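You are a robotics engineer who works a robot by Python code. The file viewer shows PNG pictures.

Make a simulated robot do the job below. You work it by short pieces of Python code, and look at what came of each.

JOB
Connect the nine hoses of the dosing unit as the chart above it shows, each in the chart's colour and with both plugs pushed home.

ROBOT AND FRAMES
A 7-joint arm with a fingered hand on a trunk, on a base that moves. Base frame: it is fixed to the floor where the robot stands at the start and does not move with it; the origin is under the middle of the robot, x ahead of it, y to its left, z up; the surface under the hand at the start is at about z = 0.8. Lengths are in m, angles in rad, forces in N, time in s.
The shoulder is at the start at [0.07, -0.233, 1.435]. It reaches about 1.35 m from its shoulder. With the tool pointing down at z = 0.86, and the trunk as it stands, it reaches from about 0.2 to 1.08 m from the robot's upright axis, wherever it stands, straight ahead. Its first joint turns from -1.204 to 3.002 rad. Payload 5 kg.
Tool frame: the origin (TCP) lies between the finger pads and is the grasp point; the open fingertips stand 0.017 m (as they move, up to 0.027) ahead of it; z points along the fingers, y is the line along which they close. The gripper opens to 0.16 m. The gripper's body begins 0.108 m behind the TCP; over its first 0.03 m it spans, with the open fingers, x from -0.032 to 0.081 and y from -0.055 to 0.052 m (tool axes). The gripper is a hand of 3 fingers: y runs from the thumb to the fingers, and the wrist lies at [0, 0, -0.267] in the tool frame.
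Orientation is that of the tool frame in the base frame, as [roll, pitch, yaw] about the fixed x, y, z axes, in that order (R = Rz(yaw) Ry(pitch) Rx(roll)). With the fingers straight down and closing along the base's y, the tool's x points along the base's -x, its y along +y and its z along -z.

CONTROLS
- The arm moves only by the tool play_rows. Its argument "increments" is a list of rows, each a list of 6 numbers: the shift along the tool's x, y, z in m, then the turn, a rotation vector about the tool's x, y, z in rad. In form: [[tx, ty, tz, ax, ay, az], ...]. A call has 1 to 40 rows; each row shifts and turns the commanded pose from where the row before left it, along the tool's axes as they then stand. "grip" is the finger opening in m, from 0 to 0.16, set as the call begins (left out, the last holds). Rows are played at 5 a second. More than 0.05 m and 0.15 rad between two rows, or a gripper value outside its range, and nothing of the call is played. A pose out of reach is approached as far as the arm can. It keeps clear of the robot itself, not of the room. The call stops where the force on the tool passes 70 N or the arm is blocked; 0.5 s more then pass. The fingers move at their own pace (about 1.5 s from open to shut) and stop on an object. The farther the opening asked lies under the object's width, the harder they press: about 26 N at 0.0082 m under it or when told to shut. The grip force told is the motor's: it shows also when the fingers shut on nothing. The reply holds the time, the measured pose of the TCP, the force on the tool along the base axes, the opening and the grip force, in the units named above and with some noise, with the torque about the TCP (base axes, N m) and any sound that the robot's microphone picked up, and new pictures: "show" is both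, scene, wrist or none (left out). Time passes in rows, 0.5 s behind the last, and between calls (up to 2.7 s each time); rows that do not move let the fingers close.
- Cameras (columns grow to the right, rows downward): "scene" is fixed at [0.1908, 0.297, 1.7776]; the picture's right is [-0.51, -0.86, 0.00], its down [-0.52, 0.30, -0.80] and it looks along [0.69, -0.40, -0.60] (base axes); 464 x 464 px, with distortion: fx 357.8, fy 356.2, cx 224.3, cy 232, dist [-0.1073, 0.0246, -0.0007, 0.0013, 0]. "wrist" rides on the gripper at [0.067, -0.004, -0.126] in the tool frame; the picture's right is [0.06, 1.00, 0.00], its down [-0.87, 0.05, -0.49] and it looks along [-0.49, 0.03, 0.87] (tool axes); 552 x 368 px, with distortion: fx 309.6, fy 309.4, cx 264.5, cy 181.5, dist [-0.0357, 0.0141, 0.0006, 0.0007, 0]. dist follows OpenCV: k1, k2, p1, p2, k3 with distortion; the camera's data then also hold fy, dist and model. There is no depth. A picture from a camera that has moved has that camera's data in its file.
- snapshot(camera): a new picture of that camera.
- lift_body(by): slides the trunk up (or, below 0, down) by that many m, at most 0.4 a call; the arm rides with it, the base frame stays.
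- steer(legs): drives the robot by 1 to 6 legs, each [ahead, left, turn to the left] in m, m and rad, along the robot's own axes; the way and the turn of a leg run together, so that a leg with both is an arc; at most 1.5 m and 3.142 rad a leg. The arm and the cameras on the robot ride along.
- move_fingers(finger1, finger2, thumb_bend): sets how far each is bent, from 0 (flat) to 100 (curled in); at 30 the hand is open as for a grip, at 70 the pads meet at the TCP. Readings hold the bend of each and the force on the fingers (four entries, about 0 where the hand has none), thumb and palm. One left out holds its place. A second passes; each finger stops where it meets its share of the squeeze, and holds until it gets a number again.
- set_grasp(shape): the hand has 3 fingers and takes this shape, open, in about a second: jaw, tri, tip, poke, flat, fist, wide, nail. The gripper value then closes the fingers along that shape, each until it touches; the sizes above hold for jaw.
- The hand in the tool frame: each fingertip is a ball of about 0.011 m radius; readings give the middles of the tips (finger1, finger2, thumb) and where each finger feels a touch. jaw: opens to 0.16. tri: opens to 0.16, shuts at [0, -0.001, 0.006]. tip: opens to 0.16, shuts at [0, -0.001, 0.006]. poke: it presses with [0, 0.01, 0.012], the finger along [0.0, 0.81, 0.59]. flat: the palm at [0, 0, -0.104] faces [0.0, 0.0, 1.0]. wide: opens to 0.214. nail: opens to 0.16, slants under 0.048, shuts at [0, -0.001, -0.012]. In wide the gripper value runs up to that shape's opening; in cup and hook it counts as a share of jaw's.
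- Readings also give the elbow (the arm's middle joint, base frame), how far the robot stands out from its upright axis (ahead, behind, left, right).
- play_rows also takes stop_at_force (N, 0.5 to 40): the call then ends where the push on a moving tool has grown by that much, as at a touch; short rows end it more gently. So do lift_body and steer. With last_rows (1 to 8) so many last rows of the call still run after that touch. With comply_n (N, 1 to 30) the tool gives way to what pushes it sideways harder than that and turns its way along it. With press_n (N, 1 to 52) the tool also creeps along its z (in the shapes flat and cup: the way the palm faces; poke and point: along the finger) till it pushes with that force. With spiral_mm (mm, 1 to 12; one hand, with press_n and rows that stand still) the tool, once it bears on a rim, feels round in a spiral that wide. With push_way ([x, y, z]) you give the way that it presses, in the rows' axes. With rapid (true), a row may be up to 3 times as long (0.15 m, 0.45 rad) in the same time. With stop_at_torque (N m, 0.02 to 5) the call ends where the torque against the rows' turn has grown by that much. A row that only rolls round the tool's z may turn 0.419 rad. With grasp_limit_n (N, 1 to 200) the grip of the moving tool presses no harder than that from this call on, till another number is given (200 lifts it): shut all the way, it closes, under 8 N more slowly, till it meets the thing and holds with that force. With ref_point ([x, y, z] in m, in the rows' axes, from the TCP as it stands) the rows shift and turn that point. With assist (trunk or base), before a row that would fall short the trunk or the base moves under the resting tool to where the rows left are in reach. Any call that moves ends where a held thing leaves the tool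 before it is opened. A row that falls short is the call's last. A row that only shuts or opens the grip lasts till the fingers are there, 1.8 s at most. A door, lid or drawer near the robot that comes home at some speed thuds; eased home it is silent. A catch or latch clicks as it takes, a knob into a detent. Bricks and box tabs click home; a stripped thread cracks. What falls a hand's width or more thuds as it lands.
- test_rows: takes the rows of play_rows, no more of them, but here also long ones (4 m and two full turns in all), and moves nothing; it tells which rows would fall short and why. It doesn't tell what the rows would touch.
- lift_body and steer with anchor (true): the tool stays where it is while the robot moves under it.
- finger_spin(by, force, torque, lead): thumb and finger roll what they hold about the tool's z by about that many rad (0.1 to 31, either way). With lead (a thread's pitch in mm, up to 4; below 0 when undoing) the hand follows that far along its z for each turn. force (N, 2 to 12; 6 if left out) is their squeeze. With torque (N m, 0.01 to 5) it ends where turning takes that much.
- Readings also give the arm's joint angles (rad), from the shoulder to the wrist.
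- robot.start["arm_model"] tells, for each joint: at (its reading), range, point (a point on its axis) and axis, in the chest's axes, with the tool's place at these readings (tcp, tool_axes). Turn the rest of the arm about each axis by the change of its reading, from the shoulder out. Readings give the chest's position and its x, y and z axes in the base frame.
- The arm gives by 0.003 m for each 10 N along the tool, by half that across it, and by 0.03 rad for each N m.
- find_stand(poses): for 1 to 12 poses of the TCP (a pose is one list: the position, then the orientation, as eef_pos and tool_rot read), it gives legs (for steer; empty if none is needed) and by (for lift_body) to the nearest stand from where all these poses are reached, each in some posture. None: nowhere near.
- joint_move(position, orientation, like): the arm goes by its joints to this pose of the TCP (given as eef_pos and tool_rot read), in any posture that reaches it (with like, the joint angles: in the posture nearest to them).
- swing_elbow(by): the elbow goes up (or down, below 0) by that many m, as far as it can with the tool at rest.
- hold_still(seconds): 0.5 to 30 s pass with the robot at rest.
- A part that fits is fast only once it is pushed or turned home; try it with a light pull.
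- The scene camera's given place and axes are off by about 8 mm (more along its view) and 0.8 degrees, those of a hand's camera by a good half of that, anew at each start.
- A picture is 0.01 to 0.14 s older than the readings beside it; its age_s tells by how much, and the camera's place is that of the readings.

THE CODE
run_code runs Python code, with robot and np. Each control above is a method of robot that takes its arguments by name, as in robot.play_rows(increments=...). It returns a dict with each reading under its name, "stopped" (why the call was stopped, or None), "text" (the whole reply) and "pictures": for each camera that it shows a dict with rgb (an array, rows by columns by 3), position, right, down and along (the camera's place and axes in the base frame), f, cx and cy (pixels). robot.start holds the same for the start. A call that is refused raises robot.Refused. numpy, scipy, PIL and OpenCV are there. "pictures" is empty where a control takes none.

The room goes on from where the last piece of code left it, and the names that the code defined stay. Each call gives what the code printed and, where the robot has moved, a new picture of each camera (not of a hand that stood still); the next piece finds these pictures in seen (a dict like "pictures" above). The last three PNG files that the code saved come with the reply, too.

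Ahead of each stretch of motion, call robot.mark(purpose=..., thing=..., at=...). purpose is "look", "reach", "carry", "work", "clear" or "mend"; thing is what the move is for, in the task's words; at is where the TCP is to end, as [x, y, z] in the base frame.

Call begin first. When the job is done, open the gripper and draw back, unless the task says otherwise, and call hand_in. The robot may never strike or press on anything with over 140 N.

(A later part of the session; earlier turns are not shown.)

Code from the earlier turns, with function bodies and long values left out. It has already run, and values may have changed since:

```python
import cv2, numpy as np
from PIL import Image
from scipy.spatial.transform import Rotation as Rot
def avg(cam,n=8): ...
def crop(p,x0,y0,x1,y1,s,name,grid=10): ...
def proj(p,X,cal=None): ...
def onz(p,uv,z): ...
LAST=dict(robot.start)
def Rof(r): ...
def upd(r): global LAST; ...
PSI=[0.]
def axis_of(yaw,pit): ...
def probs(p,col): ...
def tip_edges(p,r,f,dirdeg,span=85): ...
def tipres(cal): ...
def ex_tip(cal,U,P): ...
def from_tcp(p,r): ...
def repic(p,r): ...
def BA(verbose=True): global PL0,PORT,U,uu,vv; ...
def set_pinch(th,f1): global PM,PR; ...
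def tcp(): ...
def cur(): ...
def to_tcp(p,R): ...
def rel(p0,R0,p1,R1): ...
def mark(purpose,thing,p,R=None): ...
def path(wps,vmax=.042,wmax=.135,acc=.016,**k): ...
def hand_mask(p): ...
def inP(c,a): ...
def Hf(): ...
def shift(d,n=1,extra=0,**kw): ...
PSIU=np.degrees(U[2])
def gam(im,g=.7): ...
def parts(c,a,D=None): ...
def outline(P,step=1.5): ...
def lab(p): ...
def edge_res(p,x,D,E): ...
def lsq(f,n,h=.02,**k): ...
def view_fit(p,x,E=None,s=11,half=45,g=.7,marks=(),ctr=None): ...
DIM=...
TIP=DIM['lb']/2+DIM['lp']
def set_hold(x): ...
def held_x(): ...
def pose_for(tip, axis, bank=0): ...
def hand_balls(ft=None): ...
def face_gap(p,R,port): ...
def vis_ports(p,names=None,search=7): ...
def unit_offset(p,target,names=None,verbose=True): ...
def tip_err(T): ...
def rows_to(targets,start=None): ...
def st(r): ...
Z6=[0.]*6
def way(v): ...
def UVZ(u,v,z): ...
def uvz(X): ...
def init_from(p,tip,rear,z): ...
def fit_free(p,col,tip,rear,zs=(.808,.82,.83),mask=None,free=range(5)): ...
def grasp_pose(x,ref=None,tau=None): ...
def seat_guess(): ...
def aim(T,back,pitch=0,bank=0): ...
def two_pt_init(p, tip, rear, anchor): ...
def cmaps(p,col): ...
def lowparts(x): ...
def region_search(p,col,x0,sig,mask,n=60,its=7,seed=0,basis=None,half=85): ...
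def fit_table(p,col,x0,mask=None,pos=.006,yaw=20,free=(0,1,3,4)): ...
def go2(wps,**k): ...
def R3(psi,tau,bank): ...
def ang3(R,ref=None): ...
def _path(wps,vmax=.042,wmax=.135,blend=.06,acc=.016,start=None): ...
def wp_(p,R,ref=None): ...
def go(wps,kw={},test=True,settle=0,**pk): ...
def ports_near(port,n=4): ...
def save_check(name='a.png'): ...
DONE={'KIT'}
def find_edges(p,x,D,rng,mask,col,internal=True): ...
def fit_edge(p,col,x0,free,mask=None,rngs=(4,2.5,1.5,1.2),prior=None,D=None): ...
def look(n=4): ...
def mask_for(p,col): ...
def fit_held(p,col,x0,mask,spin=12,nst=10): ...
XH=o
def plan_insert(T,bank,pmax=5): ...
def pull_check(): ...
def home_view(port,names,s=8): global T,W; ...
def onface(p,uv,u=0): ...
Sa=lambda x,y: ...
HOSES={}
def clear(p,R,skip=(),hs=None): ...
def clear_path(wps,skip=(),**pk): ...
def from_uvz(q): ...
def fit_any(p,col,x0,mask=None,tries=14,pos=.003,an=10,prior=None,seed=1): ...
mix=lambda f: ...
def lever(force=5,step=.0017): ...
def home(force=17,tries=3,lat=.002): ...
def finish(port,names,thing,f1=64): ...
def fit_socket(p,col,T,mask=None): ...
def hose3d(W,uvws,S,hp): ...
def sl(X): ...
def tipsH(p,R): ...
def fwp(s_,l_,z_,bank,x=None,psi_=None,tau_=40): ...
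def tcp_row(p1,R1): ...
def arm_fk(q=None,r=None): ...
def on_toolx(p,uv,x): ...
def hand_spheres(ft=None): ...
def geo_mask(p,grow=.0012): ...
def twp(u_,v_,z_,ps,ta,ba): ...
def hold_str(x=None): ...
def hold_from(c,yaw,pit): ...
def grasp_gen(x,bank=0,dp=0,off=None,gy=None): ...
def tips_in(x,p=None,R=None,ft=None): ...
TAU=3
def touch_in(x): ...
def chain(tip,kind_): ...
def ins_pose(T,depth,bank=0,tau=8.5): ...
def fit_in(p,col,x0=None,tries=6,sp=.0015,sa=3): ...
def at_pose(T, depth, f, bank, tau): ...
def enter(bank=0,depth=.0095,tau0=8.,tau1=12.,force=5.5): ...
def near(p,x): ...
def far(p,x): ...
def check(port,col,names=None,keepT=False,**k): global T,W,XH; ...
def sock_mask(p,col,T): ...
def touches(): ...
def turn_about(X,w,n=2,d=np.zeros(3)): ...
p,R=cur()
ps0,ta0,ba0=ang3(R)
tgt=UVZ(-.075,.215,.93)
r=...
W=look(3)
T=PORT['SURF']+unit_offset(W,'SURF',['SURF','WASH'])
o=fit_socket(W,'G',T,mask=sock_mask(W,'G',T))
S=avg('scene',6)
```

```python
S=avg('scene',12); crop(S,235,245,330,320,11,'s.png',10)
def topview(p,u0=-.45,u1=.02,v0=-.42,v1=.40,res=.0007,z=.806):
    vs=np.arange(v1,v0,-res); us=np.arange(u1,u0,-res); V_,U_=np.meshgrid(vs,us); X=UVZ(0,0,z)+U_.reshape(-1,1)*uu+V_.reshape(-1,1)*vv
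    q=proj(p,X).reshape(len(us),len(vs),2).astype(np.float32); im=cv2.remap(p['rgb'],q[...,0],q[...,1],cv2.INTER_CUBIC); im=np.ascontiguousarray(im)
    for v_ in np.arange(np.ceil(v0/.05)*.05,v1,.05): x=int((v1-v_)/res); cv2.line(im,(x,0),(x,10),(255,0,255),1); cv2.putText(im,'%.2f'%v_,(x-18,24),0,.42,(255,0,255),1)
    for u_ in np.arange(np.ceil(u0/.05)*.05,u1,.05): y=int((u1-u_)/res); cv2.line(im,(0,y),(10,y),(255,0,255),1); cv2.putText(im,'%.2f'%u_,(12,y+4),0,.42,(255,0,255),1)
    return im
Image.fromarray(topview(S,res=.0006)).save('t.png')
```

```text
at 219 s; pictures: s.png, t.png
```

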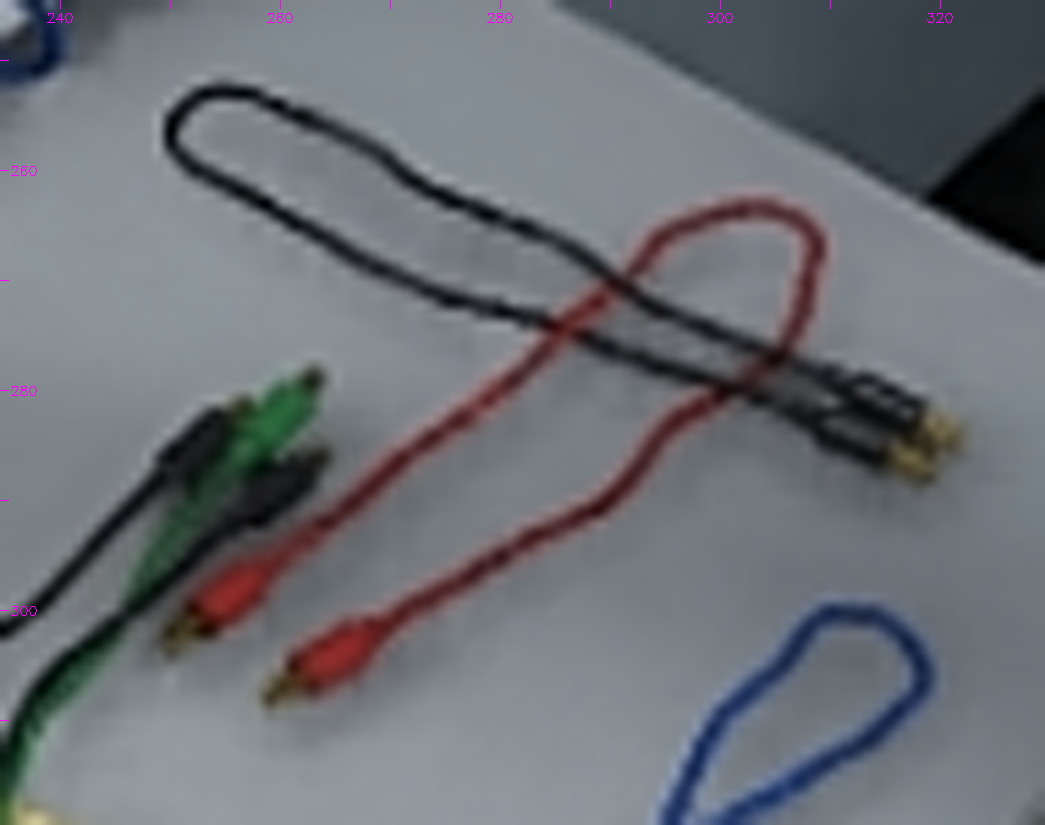

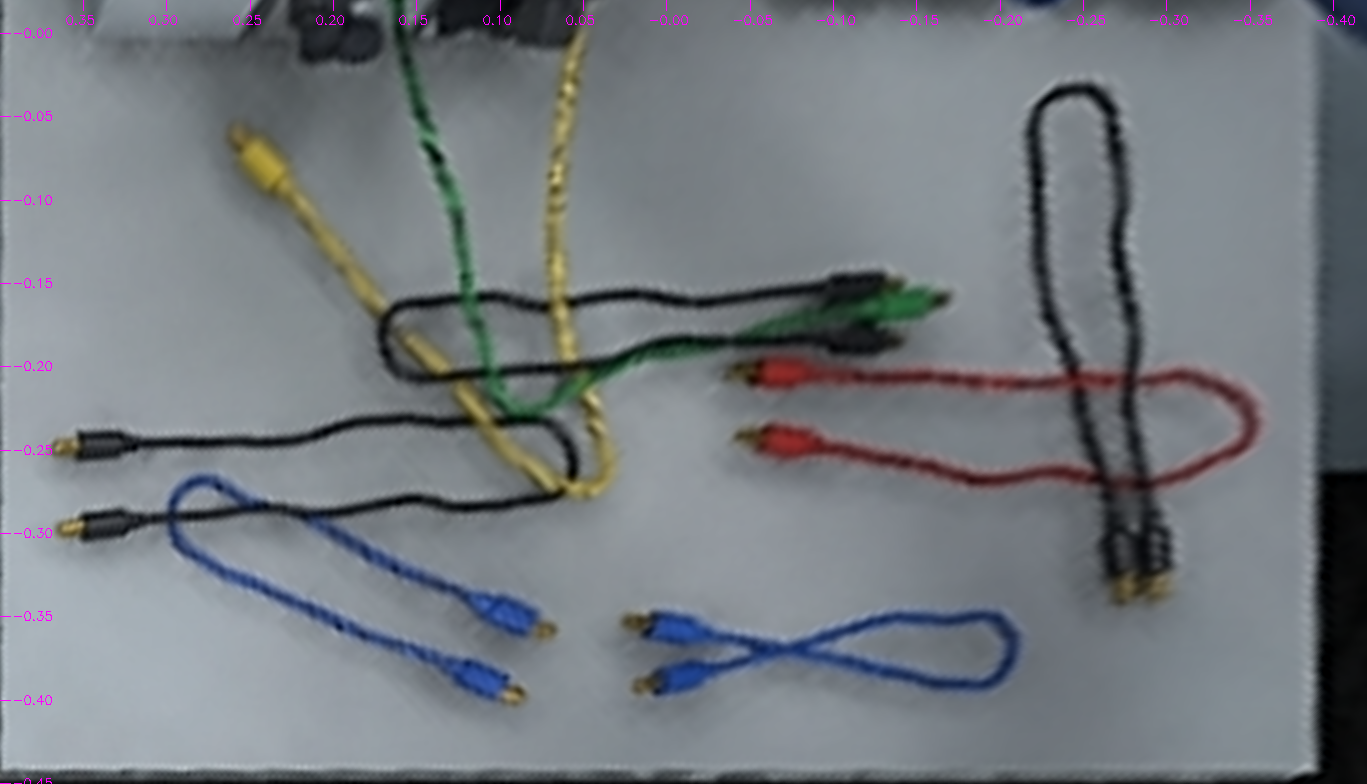

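```python
HOSES['grn']=[(0,.2,.885),(-.05,.2,.883),(-.1,.185,.865),(-.16,.15,.835),(-.22,.1,.815)]
print(HOSES['blue'])
xk=np.r_[UVZ(-.152,-.115,.808),np.radians(PSIU-89),0]; G,Rg=grasp_gen(xk,-6,-1,gy=-3)
ps,ta,ba=ang3(Rg,0); hov=(G+[0,0,.045]-uu*.01,ps,ta,ba)
wps=[(UVZ(-.25,.18,.935),PSIU-8,8,0),(UVZ(-.31,.03,.92),PSIU-35,6,0),(UVZ(-.24,-.1,.885),PSIU-70,3,0),hov]
print(clear_path(wps)); mark('reach','black hose plug',G,Rg)
r=go(wps,kw=dict(grip=.024)); J,_=arm_fk(); print([uvz(x) for x in J[3:]],LAST['joint angles'])
W=look(4); Image.fromarray(gam(crop(W,0,0,552,368,2,None,20),.6)).save('a.png')
```

```text
[(-0.04, 0.05, 1.027), (-0.09, 0.05, 1.04), (-0.17, 0.05, 1.11), (-0.22, 0.045, 1.13), (-0.23, 0.045, 1.1), (-0.17, 0.05, 1.1), (-0.105, 0.048, 1.127), (-0.065, 0.05, 1.16), (-0.04, 0.05, 1.169)]
(18, {'table': (44, 'f1', 17), 'unit': (60, 'f2-SURF', 0), 'plugs': (46, 'f2-SURF', 0), 'blue': (41, 'wrist', 9), 'yel': (84, 'th', 0), 'grn': (45, 'th', 0)})
18 rows; err mm [1.  0.  0.3] ang [-70.3   1.2  -6.6] | None t 223.5 F [0.4, -0.4, -0.6] ff [0.0, 0.0, 0.1, 0.0, 0.0, 0.1] 
[array([-0.518 , -0.1471,  1.3735]), array([-0.1341, -0.0703,  1.206 ]), array([-0.1377, -0.0911,  1.1141]), array([-0.1437, -0.093 ,  1.0595]), array([-0.1669, -0.1003,  0.8492])] [1.489, 0.367, -2.007, 0.962, -1.255, 0.201, 1.859]
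at 223 s; pictures: scene, wrist, a.png
```

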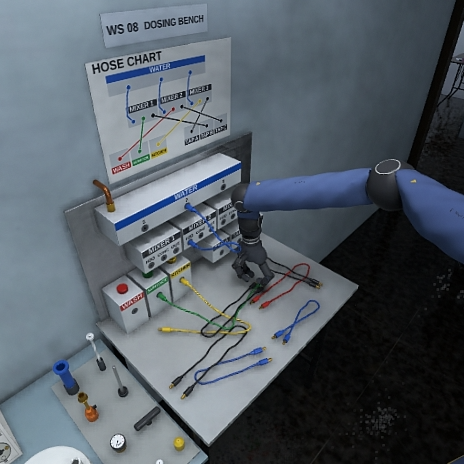

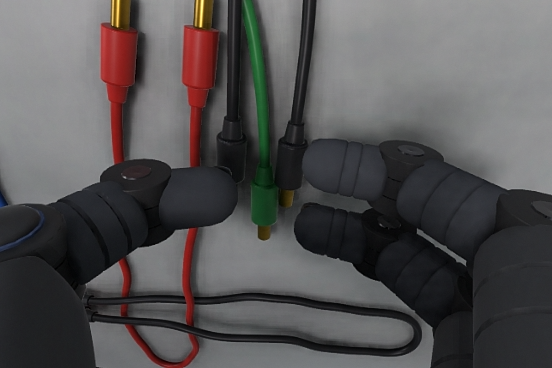

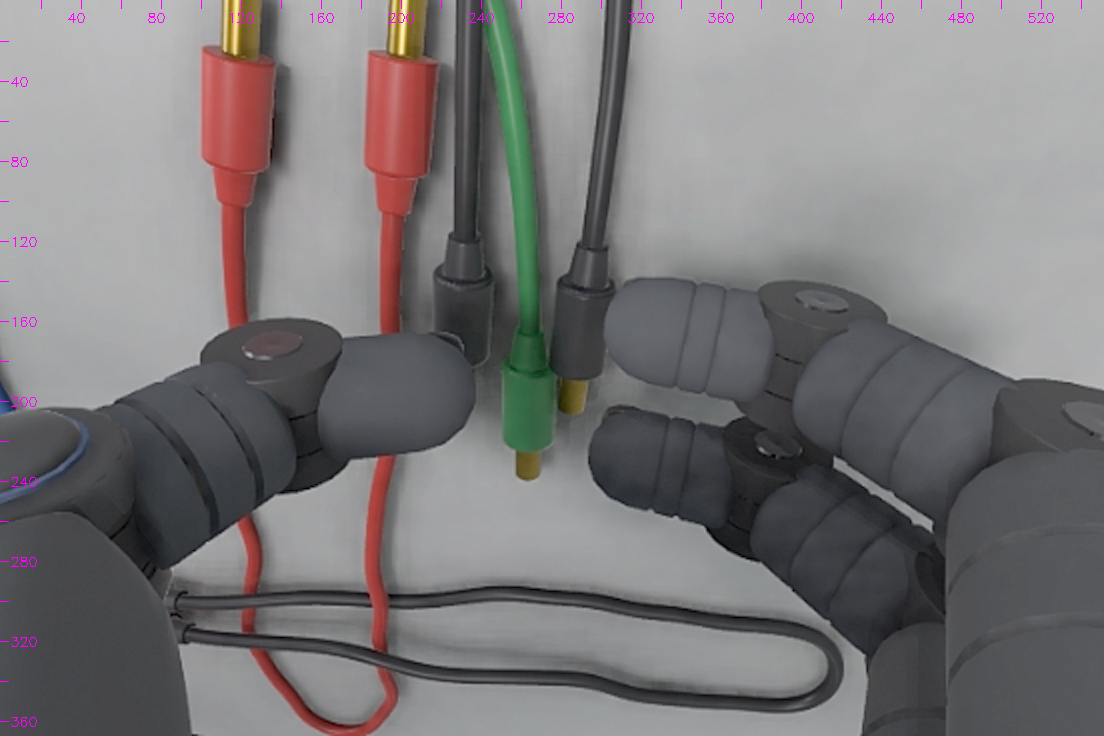

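```python
ok_=fit_table(W,'K',init_from(W,(285,205),(293,143),.808),pos=.002,yaw=6); og=fit_table(W,'G',init_from(W,(264,236),(265,180),.808),pos=.002,yaw=6)
Image.fromarray(np.hstack([view_fit(W,ok_[0],ok_[1],s=8,half=55,g=.5),view_fit(W,og[0],og[1],s=8,half=55,g=.5)])).save('a.png')
xa=ok_[0].copy(); xa[4]=0; a=axis_of(xa[3],0); l=np.cross([0,0,1.],a)
print('green strand',sl(onz(W,[(265,165),(264,140),(262,110),(258,70)],.808)),'K2a',sl(onz(W,[(231,138),(231,178)],.808)))
for nm,(tp,rr) in dict(Rb=((203,-6),(199,84)),Ra=((120,-8),(117,82))).items(): print(nm,uvz(init_from(W,tp,rr,.808)[:3]))
for b in(-14,-17):
    G,Rg=grasp_gen(xa,b,-1,[.0115,0,-.0085],-2); print(b,uvz(G),tips_in(xa,G,Rg),clear(G,Rg,hs=hand_spheres()),robot.test_rows(increments=[tcp_row(*to_tcp(G,Rg))])['text'][:200])
```

```text
plug uvz [-0.1532 -0.1116  0.808 ] yaw,pitch [-71.5  -0.3] fit 0.24 44 57 inP (array([  8.4,  12.7, -47.2]), array([-1.2, -0.5]))
plug uvz [-0.1642 -0.1389  0.808 ] yaw,pitch [-67.2   1.4] fit 0.16 31 32 inP (array([ 34.9,  -0.1, -48.6]), array([2.9, 1.7]))
green strand [[3.6, -13.6], [-11.1, -15.4], [-27.2, -17.8], [-46.3, -21.2]] K2a [[-9.9, -33.1], [14.8, -32.4]]
Rb [-0.2047 -0.0642  0.808 ]
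Ra [-0.2461 -0.07    0.808 ]
-14 [-0.1517 -0.1     0.8162] {'rear': [-26.9, 23.5, 2.2], 'front': [2.7, 25.5, 2.2], 'thumb': [-10.3, -20.6, 15.2]} {'table': (0, 'f1'), 'unit': (38, 'wrist-M3'), 'plugs': (104, 'wrist-M2H'), 'blue': (92, 'wrist'), 'yel': (119, 'cam'), 'grn': (168, 'cam')} every row is in reach
fingertips at the last pose, as now bent (base frame): [[0.959, -0.238, 0.81], [0.97, -0.266, 0.811], [0.922, -0.267, 0.824]]
-17 [-0.1512 -0.1     0.8161] {'rear': [-26.9, 23.6, 0.9], 'front': [2.7, 25.6, 0.9], 'thumb': [-10.3, -19.8, 16.3]} {'table': (-2, 'f2'), 'unit': (23, 'wrist-M3'), 'plugs': (99, 'wrist-M2H'), 'blue': (94, 'wrist'), 'yel': (118, 'cam'), 'grn': (169, 'cam')} every row is in reach
fingertips at the last pose, as now bent (base frame): [[0.959, -0.238, 0.809], [0.97, -0.266, 0.81], [0.923, -0.267, 0.825]]
at 223 s; pictures: scene, wrist, a.png
```

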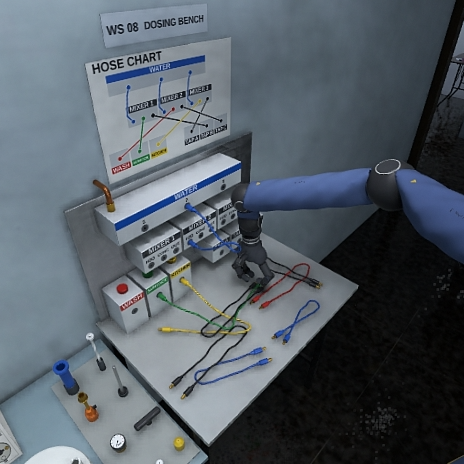

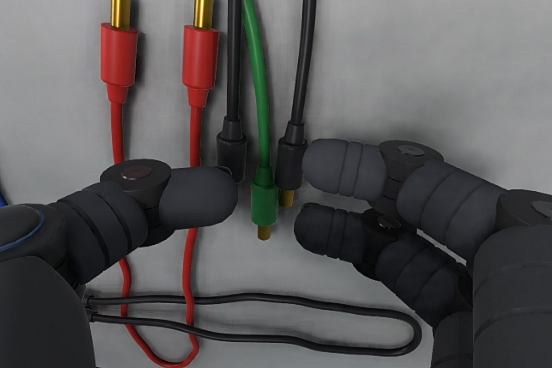

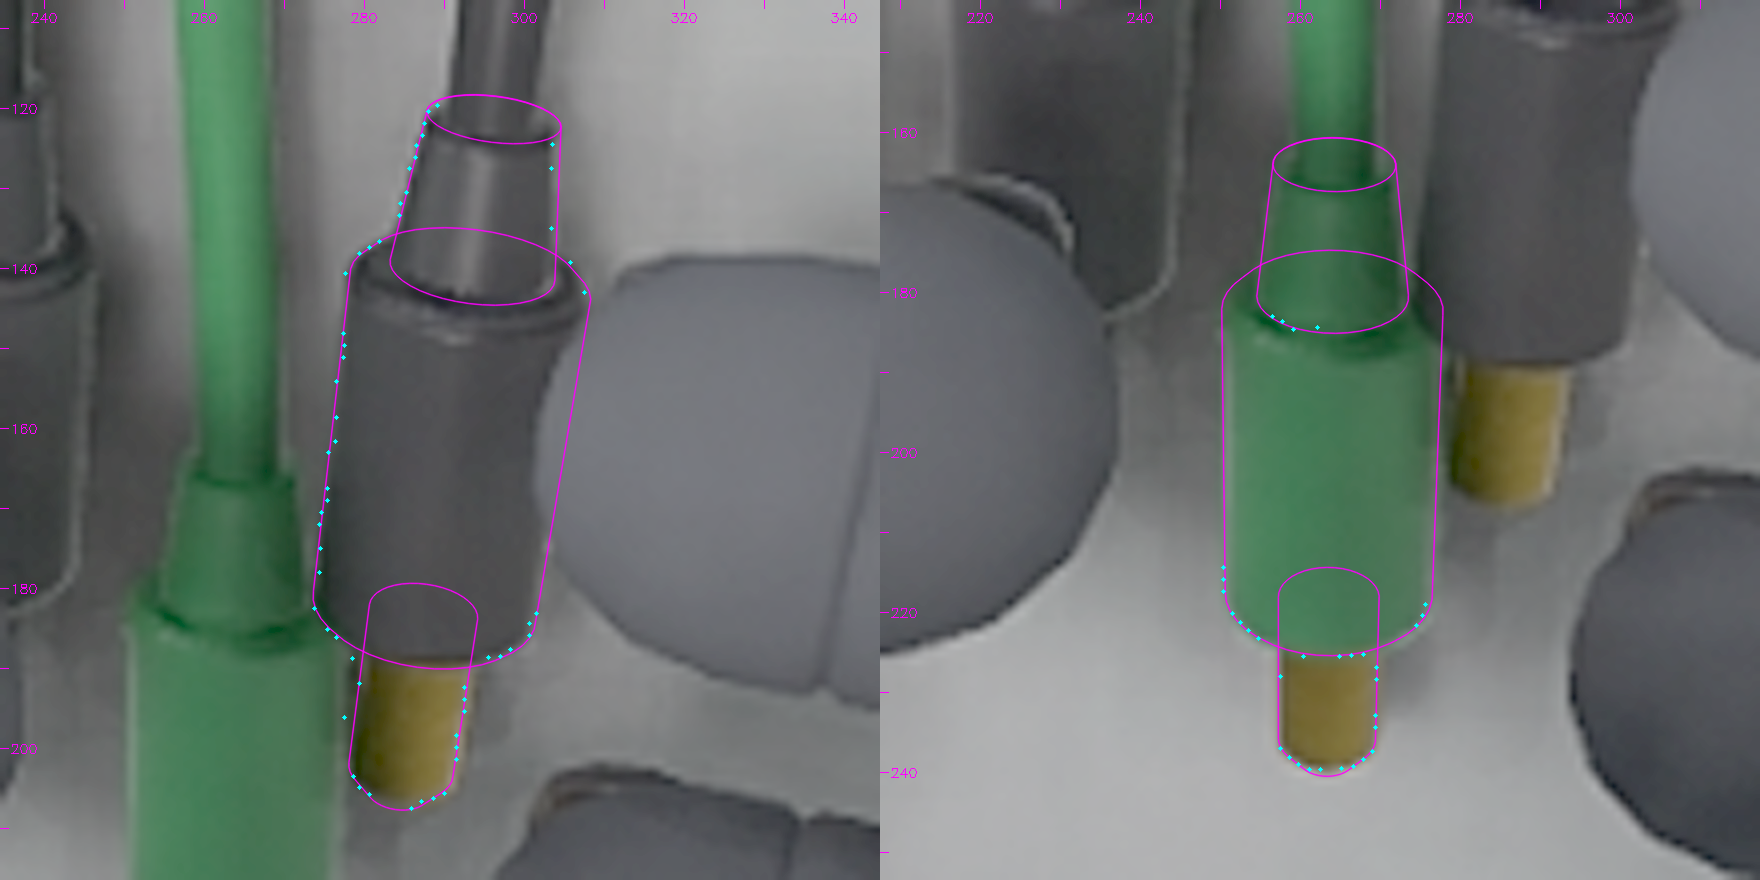

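```python
G,Rg=grasp_gen(xa,-14,-1.5,[.0115,-.0005,-.009],-2)
r=go2([wp_(G+[0,0,.018],Rg),wp_(G,Rg)],kw=dict(grip=.02),vmax=.016,acc=.007,settle=1); J,_=arm_fk(); print([uvz(x) for x in J[4:6]])
W=look(2); o=fit_table(W,'K',xa,pos=.002,yaw=5); x=np.r_[o[0][:4],0]; print(tips_in(x),touch_in(x))
Image.fromarray(view_fit(W,o[0],o[1],s=7,half=65,g=.5)).save('a.png')
```

```text
6 rows; err mm [ 1.9 -0.1 -0.8] ang [-69.4   1.2 -13.8] | None t 225.0 F [0.7, 0.5, 0.9] ff [1.4, 0.1, 0.0, 0.0, 0.4, 0.0] 
[array([-0.0784, -0.0441,  1.1522]), array([-0.0932, -0.0834,  1.0678])]
plug uvz [-0.1511 -0.1097  0.808 ] yaw,pitch [-72.7   0.9] fit 0.32 26 42 inP (array([ 8.9, -0.7, -8.2]), array([-3.4,  0. ]))
{'rear': [-25.0, 19.9, 2.6], 'front': [4.6, 22.0, 2.9], 'thumb': [-8.2, -17.9, 13.6]} [[-25.6, 20.7, -8.3], None, [-8.1, -31.8, 7.5]]
at 225 s; pictures: scene, wrist, a.png
```

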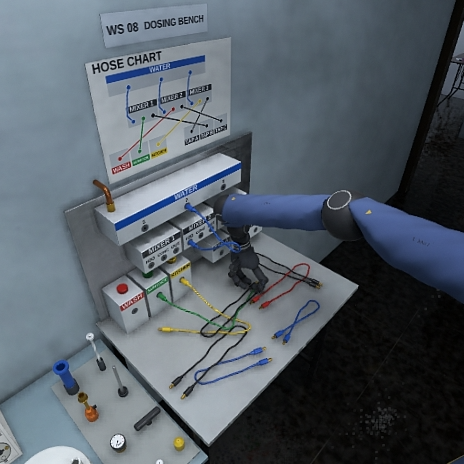

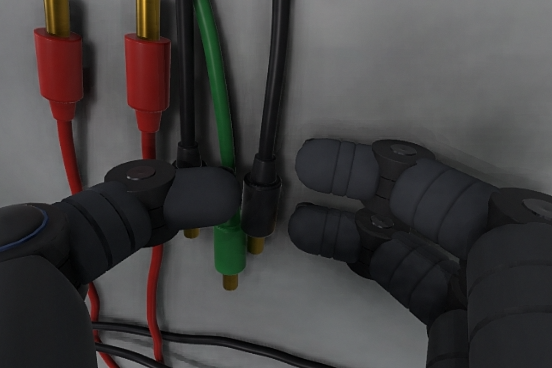

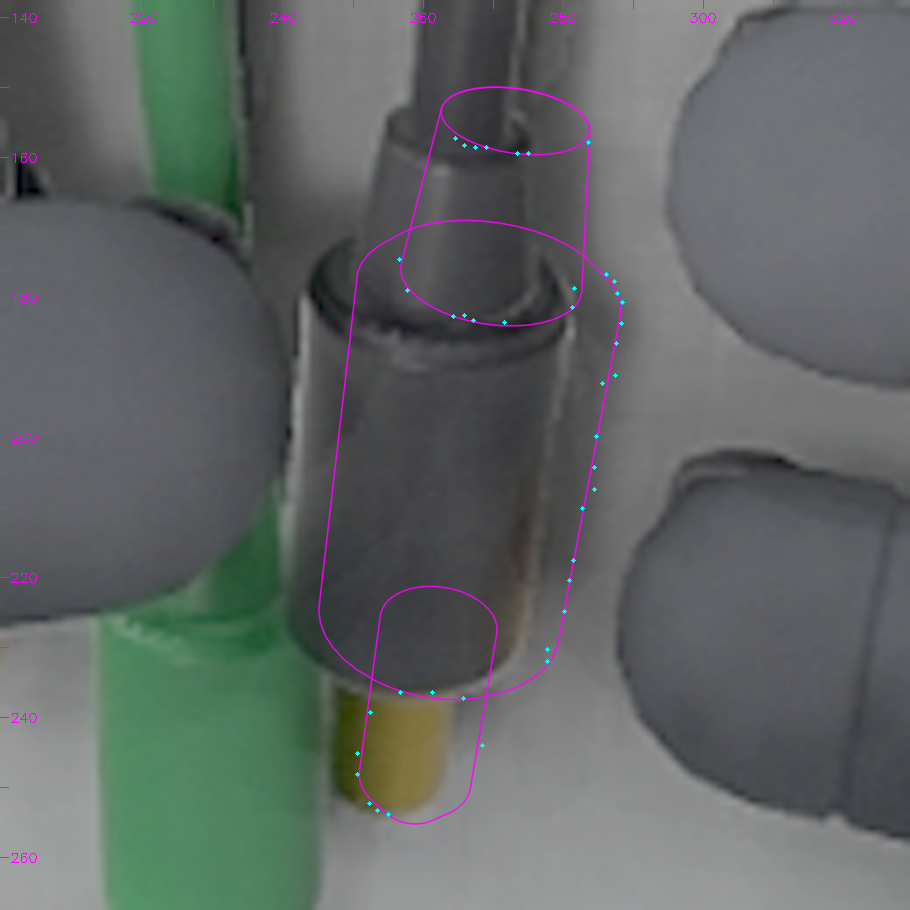

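```python
r=shift(-a*.0026)
r=upd(robot.play_rows(increments=[Z6]*2,grip=0,grasp_limit_n=12)); st(r); print(r['fingertips'],r['opening'],r['finger_force'],r.get('touch'))
W=look(2)
def pin_blob(p,near_px,rad=22):
    I=p['rgb'].astype(np.float32); Rr,G_,B_=I[...,0],I[...,1],I[...,2]; m=((np.minimum(Rr,G_*1.3)-B_)/(I.max(2)+8)>.25)&(G_>.55*Rr)&(Rr>=G_*.98)
    Y,X=np.mgrid[:m.shape[0],:m.shape[1]]; m&=np.hypot(X-near_px[0],Y-near_px[1])<rad; n,lb,stt,cen=cv2.connectedComponentsWithStats(m.astype(np.uint8))
    k=1+np.argmax(stt[1:,4]); return cen[k],stt[k,4]
hold_from([12,-1,-9],-1,-2)
o=fit_in(W,'K',far(W,held_x()),tries=10); print(tips_in(near(W,o[0])),pin_blob(W,proj(W,held_x()[:3]+axis_of(*held_x()[3:])*.023)[0]))
Image.fromarray(view_fit(W,o[0],o[1],s=7,half=65,g=.5)).save('a.png')
```

```text
moved [-5.2  1.3  1.1] None t 226.1 F [-0.3, 0.5, 0.3] None ff [0.1, 0.0, 0.0, 0.1, 0.4, 0.0] 
None | t 227.4 F(u,v,z) [-0.4  0.5  2. ] mean [0.04, 0.08, 0.42] ff [2.9, 6.5, 0.1, 0.1, 9.7, 0.1] []
[[0.0156, 0.0096, -0.012], [-0.0156, 0.0131, -0.0113], [0.001, -0.0172, -0.0123]] 0.0054 11.7 [[0.0089, 0.0022, -0.002], [-0.0102, 0.0062, -0.003], [-0.006, -0.0092, -0.0023]]
plug uvz [-0.1578 -0.1122  0.8061] yaw,pitch [-71.3   0.5] fit 0.14 52 55 in hand (array([ 14.1,  -2.2, -11.6]), array([-1.9,  1.8]))
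{'rear': [-28.1, 12.8, 6.1], 'front': [3.0, 17.2, 4.9], 'thumb': [-12.6, -12.6, 12.9]} (array([258.85106383, 247.66489362]), np.int32(188))
at 228 s; pictures: scene, wrist, a.png
```

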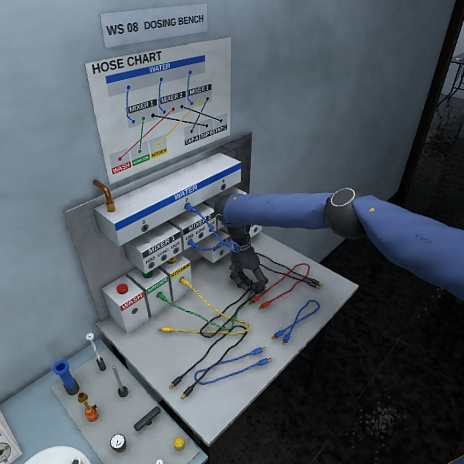

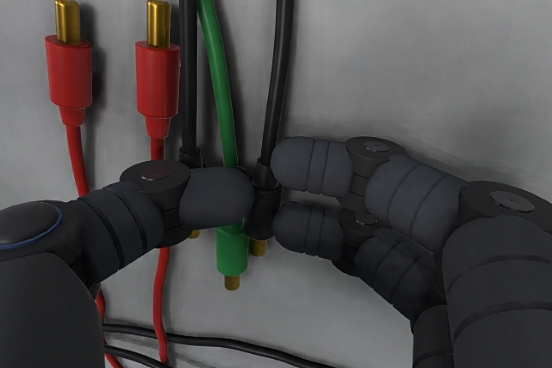

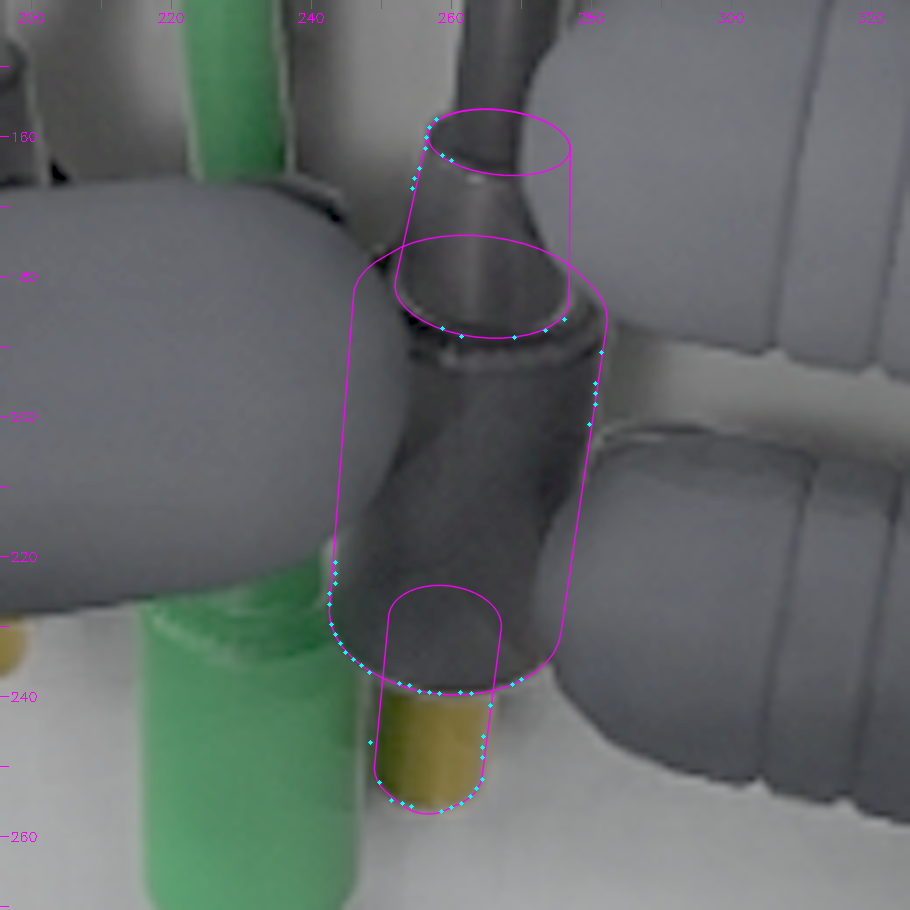

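```python
set_hold(near(W,o[0])); HS=hand_spheres()
def ins_pose(T,depth,bank=0,tau=8.5):
    c,(yw,pit)=hold_str(); pa=np.radians(max(0,tau-TAU+pit)); up=Rot.from_rotvec(uu*np.radians(bank)).apply([0,0,1.])
    return pose_for(T+uu*depth,uu*np.cos(pa)+up*np.sin(pa),bank)
T=PORT['TB']+[0,0,.0008]; BK=24; pp,Rp=ins_pose(T,-.008,BK,5); print(ang3(Rp),clear(*ins_pose(T,.0157,BK,5)))
p0,R0=cur(); ps0,ta0,ba0=ang3(R0,PSI[0]); psp,tap,bap=ang3(Rp)
wps=[(p0+[0,0,.03],ps0+5,ta0,-10),(UVZ(-.115,-.17,.885),-20,5,10),(pp-uu*.022,psp,tap,bap),wp_(pp,Rp)]
print(clear_path(wps,blend=.03)); print(robot.test_rows(increments=[tcp_row(*to_tcp(*ins_pose(T,.0157,BK,5)))])['text'][:300])
mark('carry','black hose plug to TAP B',pp,Rp)
r=go(wps,settle=1,blend=.03); check('TB','K'); save_check(); J,_=arm_fk(); print([uvz(x) for x in J[4:6]],LAST.get('touch'))
```

```text
(np.float64(17.832304400802126), np.float64(5.802626752406339), np.float64(23.810815375486406)) {'table': (73, 'th'), 'unit': (-1, 'f2-TB'), 'plugs': (203, 'f2-M2H'), 'blue': (209, 'f2'), 'yel': (258, 'f2'), 'grn': (326, 'f1')}
(16, {'table': (12, 'f2', 0), 'unit': (23, 'f2-TB', 15), 'plugs': (104, 'wrist-W2', 1), 'blue': (85, 'wrist', 1), 'yel': (125, 'cam', 0), 'grn': (171, 'cam', 0)})
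would fall short: row 1 (row 1: joint 3 at its end (1 is at the shoulder); short by 0.016 m and 0.14 rad; the last pose is in reach with the trunk moved by -0.05 m; with assist the robot looks for a place from which the rows are in reach)
fingertips at the last pose, as now bent (base frame): [[1.07
17 rows; err mm [-0.7  0.9  0.2] ang [17.8  5.7 23.6] | None t 232.1 F [0.0, 0.0, -0.3] ff [4.3, 7.3, 0.1, 0.1, 10.7, 0.0] 
plug uvz [-0.0356 -0.1969  0.885 ] yaw,pitch [14.3  3.6] fit 0.1 54 55 in hand (array([ 13.9,  -2. , -11.6]), array([-1.8,  2. ]))
ports [('TB', array([-1.1, -2.2]), 1.024, 43)] offset u,v,z [-2.5 -1.   0.4]
tip err (array([-6.2,  2.3,  0.8]), array([-1.5,  3.6])) {'rear': [-27.1, 7.4, 11.7], 'front': [3.0, 11.0, 14.5], 'thumb': [-12.4, -18.1, 2.5]}
[array([-0.1178, -0.2391,  1.1942]), array([-0.0746, -0.2965,  1.1332])] [[0.0089, 0.004, -0.0012], [-0.0105, 0.0061, -0.0014], [-0.0062, -0.0092, -0.0021]]
at 232 s; pictures: scene, wrist, a.png
```

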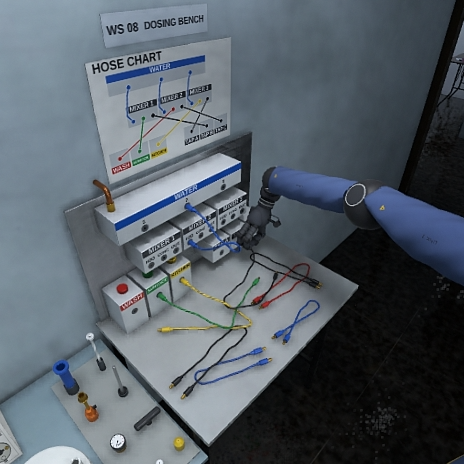

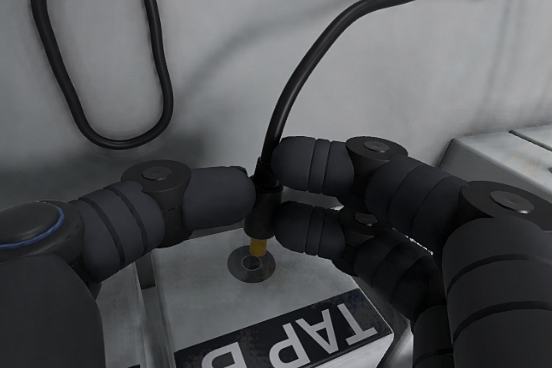

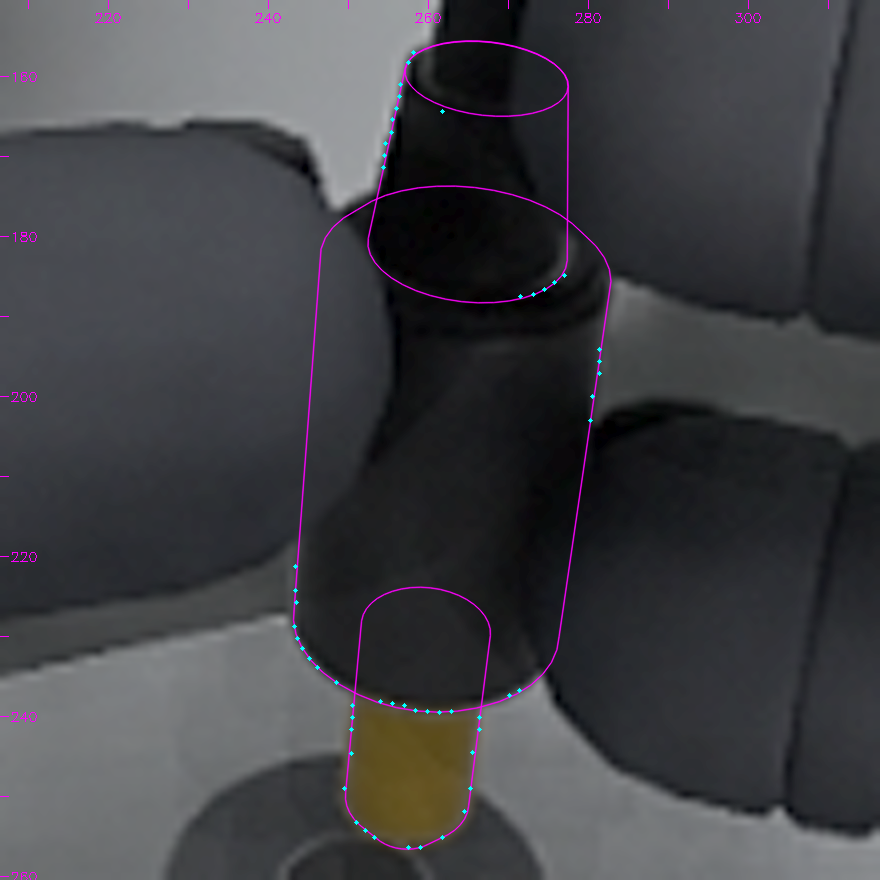

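```python
print(LAST['joint angles'])
tg=[ins_pose(T,d,BK,5) for d in(-.004,0,.005,.01,.0157,.02)]
print(robot.test_rows(increments=rows_to(tg))['text'][:400])
```

```text
[1.438, 0.243, -2.489, 0.337, -0.6, 1.173, 0.447]
would fall short: row 3, 4, 5, 6 (row 3: joint 3 at its end (1 is at the shoulder); short by 0.005 m and 0.0 rad; the last pose is in reach with the trunk moved by -0.05 m; with assist the robot looks for a place from which the rows are in reach)
fingertips at the last pose, as now bent (base frame): [[1.08, -0.316, 0.897], [1.108, -0.305, 0.901], [1.103, -0.337, 0.889]]
at 232 s; pictures: scene, wrist
```

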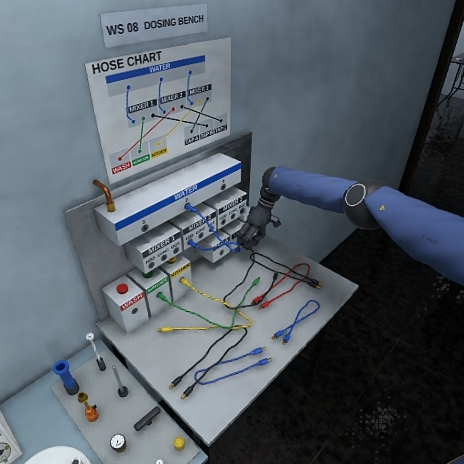

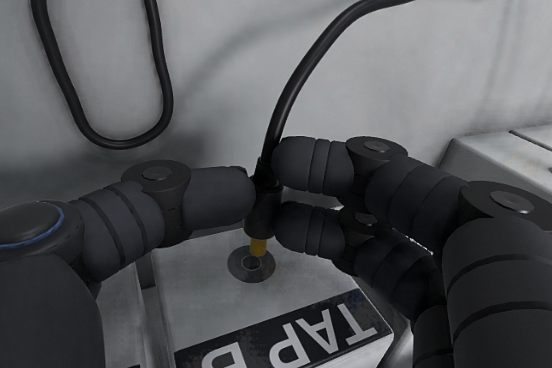

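```python
r=upd(robot.lift_body(by=-.07,anchor=True)); st(r); print(LAST['joint angles'],uvz(cur()[0]))
check('TB','K'); Image.fromarray(view_fit(W,XH[0],XH[1],s=8,half=55,marks=[T],ctr=(258,235),g=.5)).save('a.png')
tg=[ins_pose(T,d,BK,5) for d in(-.004,0,.005,.01,.0157,.02)]
print(robot.test_rows(increments=rows_to(tg))['text'][:300]); J,_=arm_fk(); print([uvz(x) for x in J[4:6]])
```

```text
None | t 233.8 F(u,v,z) [-0.3  0.4 -0.2] mean None ff [4.4, 7.2, 0.1, 0.1, 10.7, 0.0] []
[1.573, 0.304, -2.443, 0.518, -0.707, 1.1, 0.398] [-0.049  -0.1989  0.8981]
plug uvz [-0.0345 -0.1958  0.8873] yaw,pitch [14.6  3.2] fit 0.11 54 59 in hand (array([ 14.1,  -2. , -11.6]), array([-1.7,  1.4]))
ports [('TB', array([-0.2,  1.2]), 1.026, 43)] offset u,v,z [-1.3 -0.9  1.7]
tip err (array([-6.3,  3.5,  1.5]), array([-1.1,  3.2])) {'rear': [-27.3, 7.6, 11.5], 'front': [2.7, 11.0, 14.6], 'thumb': [-12.7, -18.0, 2.4]}
would fall short: row 5 (row 5: joint 3 at its end (1 is at the shoulder); short by 0.004 m and 0.0 rad; another posture of the arm reaches the last pose; with assist the robot looks for a place from which the rows are in reach)
fingertips at the last pose, as now bent (base frame): [[1.08, -0.316, 
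[array([-0.1147, -0.2424,  1.2028]), array([-0.0757, -0.2966,  1.1363])]
at 234 s; pictures: scene, wrist, a.png
```

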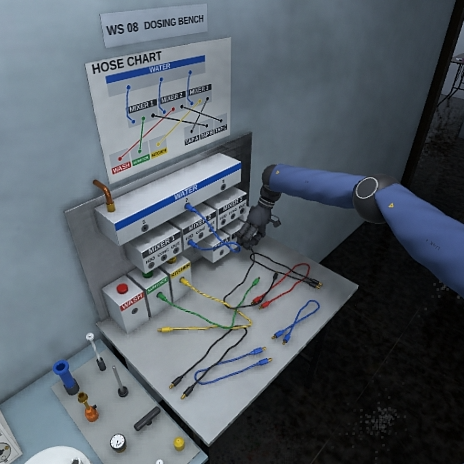

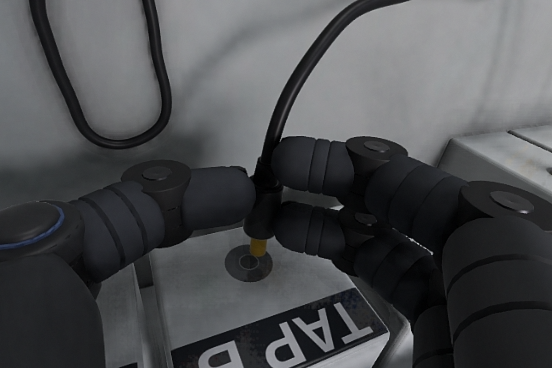

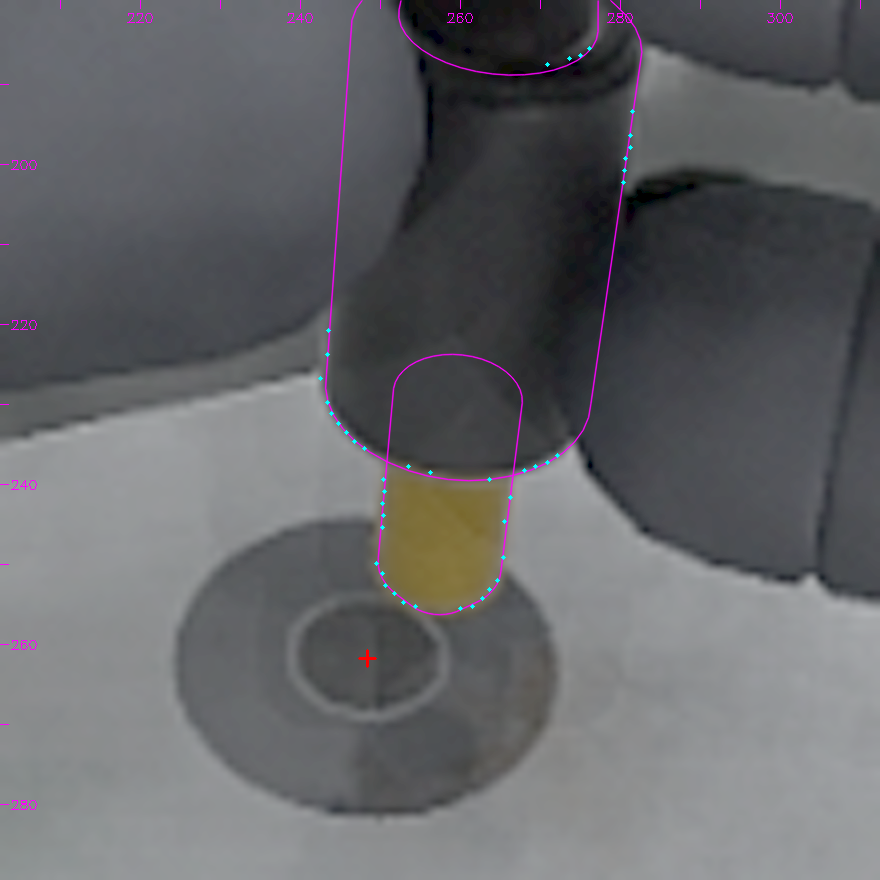

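```python
for b,t_ in((18,5),(18,7),(14,8),(24,8)):
    tg=[ins_pose(T,d,b,t_) for d in(-.004,0,.005,.01,.0157,.021)]
    print(b,t_,robot.test_rows(increments=rows_to(tg))['text'][:150])
```

```text
18 5 every row is in reach
fingertips at the last pose, as now bent (base frame): [[1.081, -0.315, 0.895], [1.109, -0.304, 0.898], [1.103, -0.337, 0.889]]
18 7 every row is in reach
fingertips at the last pose, as now bent (base frame): [[1.081, -0.314, 0.893], [1.109, -0.304, 0.898], [1.103, -0.336, 0.888]]
14 8 every row is in reach
fingertips at the last pose, as now bent (base frame): [[1.08, -0.314, 0.891], [1.108, -0.303, 0.896], [1.103, -0.336, 0.888]]
24 8 every row is in reach
fingertips at the last pose, as now bent (base frame): [[1.081, -0.315, 0.893], [1.109, -0.305, 0.898], [1.103, -0.336, 0.886]]
at 234 s; pictures: scene, wrist
```

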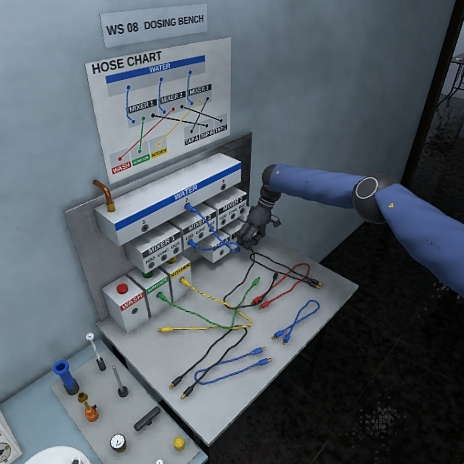

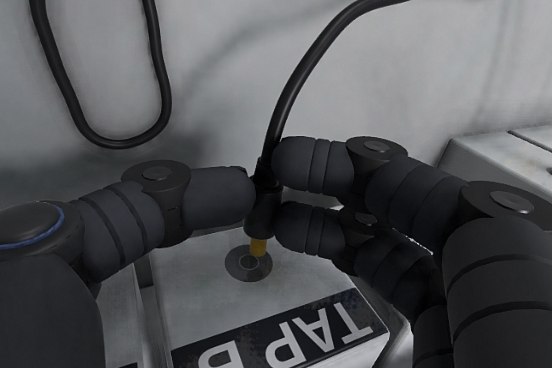

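```python
def glide(q,Q,step=.005,ang=.05):
    p,R=cur(); dR=Rot.from_matrix(R.T@Q).as_rotvec(); n=max(1,int(np.ceil(max(np.linalg.norm(dR)/ang,np.linalg.norm(q-p)/step))))
    return [(p+(q-p)*(i+1)/n,R@Rot.from_rotvec(dR*(i+1)/n).as_matrix()) for i in range(n)]
def show_tip(name='a.png'): Image.fromarray(view_fit(W,XH[0],XH[1],s=8,half=55,marks=[T],ctr=(260,225),g=.5)).save(name)
BK=19; TI=6; mark('work','black hose plug into TAP B',*ins_pose(T,.0157,BK,TI))
r=upd(robot.play_rows(increments=rows_to(glide(*ins_pose(T,-.0035,BK,TI)))+[Z6])); st(r)
check('TB','K'); show_tip(); J,_=arm_fk(); print([uvz(x) for x in J[4:6]])
```

```text
None | t 235.4 F(u,v,z) [ 0.6  1.4 -0.8] mean None ff [4.4, 7.1, 0.0, 0.0, 10.7, 0.0] []
plug uvz [-0.0311 -0.198   0.8821] yaw,pitch [14.   4.7] fit 0.09 55 55 in hand (array([ 13.7,  -1.9, -11.4]), array([-1.9,  2.1]))
ports [('TB', array([ 0.6, -2.4]), 1.015, 42)] offset u,v,z [-1.9  0.1  0.1]
tip err (array([-2.4,  0.2, -1.2]), array([-1.8,  4.7])) {'rear': [-26.9, 8.3, 10.9], 'front': [3.1, 12.1, 13.5], 'thumb': [-12.1, -17.8, 3.7]}
[array([-0.1137, -0.2283,  1.2069]), array([-0.0761, -0.2799,  1.1376])]
at 235 s; pictures: scene, wrist, a.png
```

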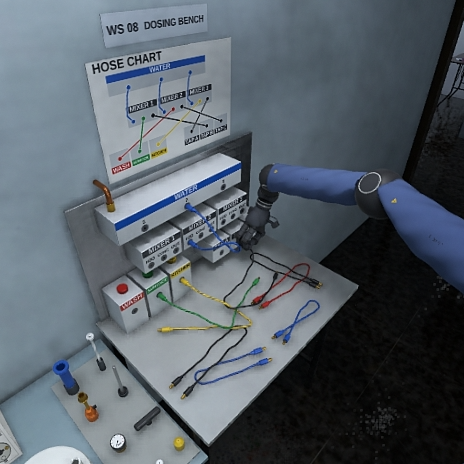

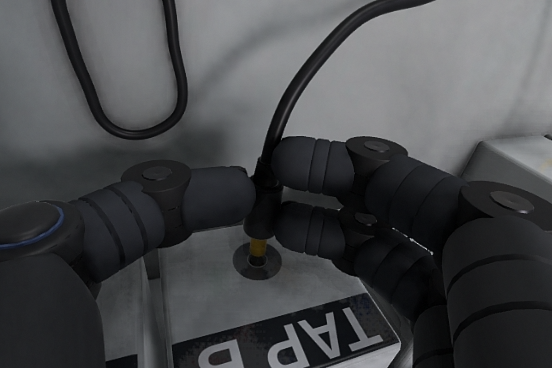

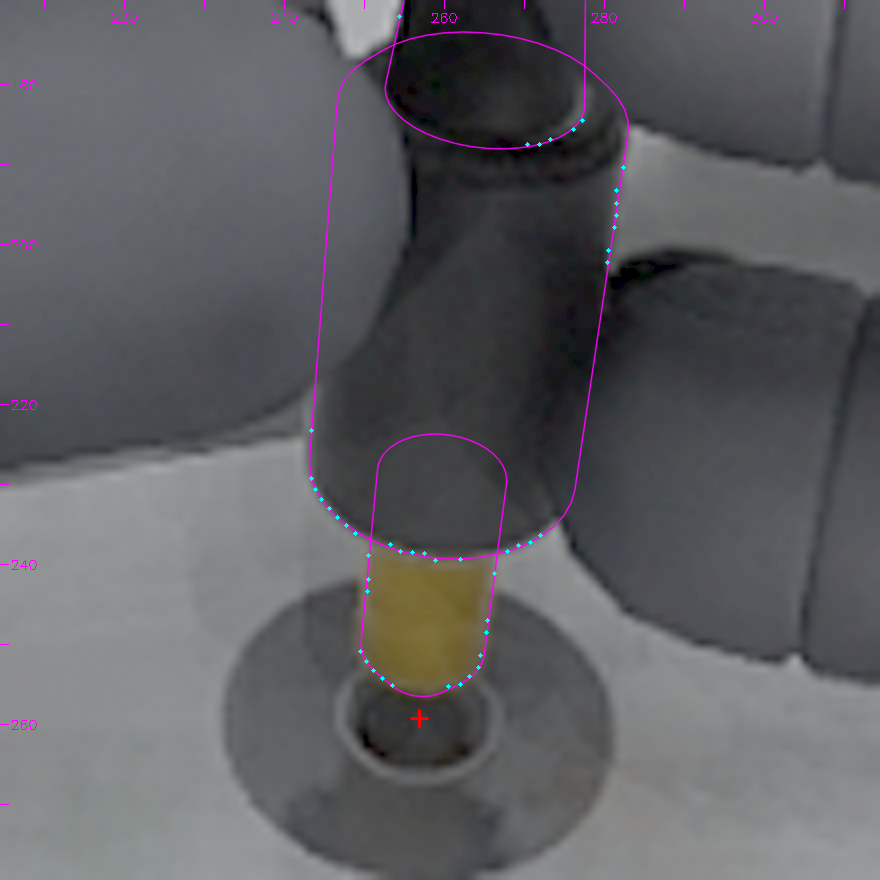

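```python
def push_in(gain=1.,depth=.011,force=6,f1=.45):
    x=held_x(); a=axis_of(*x[3:]); tip=x[:3]+a*TIP; e=T-tip; d0=-(e@uu); lat=(e-uu*(e@uu))*gain; p,R=cur(); mis=(a-uu*(a@uu))*.036
    ds=[d for d in np.arange(depth,d0+.0012,-.0028)][::-1]; tg=[]
    if np.linalg.norm(lat)>.0012 and d0>-.005: tg.append((p+lat,R))
    for d in ds: tg.append((p+uu*(d-d0)+lat+mis*f1*np.clip((d-.003)/.008,0,1),R))
    r=upd(robot.play_rows(increments=rows_to(tg),stop_at_force=force)); st(r); print('in',tip_err(T)[0],touches()); return r
def press(force=17,n=6,d=np.zeros(3),**kw):
    p,R=cur(); r=upd(robot.play_rows(increments=rows_to([(p+np.array(d)/2,R),(p+np.array(d),R)])+[Z6]*(n-2),press_n=force,push_way=way(uu),**kw)); st(r)
    mf=np.array(r.get('mean force') or r['wrist_force']); print('  moved',((cur()[0]-p)@np.stack([uu,vv,[0,0,1]],1)*1000).round(1),'mean',np.round([mf@uu,mf@vv,mf[2]],1),touches()); return 'snap' in str(r.get('heard',''))
r=push_in(.6)
W=look(1); Image.fromarray(view_fit(W,np.r_[T-uu*DIM['lb']/2,U[2],0],s=8,half=55,marks=[T],ctr=(260,215),g=.4)).save('a.png')
```

```text
stopped in row 5: the force on the tool changed by as much as was asked; the commanded pose now lies on the row's line, as far along as the tool got | t 237.3 F(u,v,z) [-1.7  0.9 -0.7] mean None ff [4.8, 7.3, 0.0, 0.0, 11.3, 0.1] []
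in [ 9.  -1.8  2.5] [[-40.0, 5.1, -0.4], [-21.5, 7.2, 1.6], [-25.4, -6.0, -3.6]]
at 237 s; pictures: scene, wrist, a.png
```

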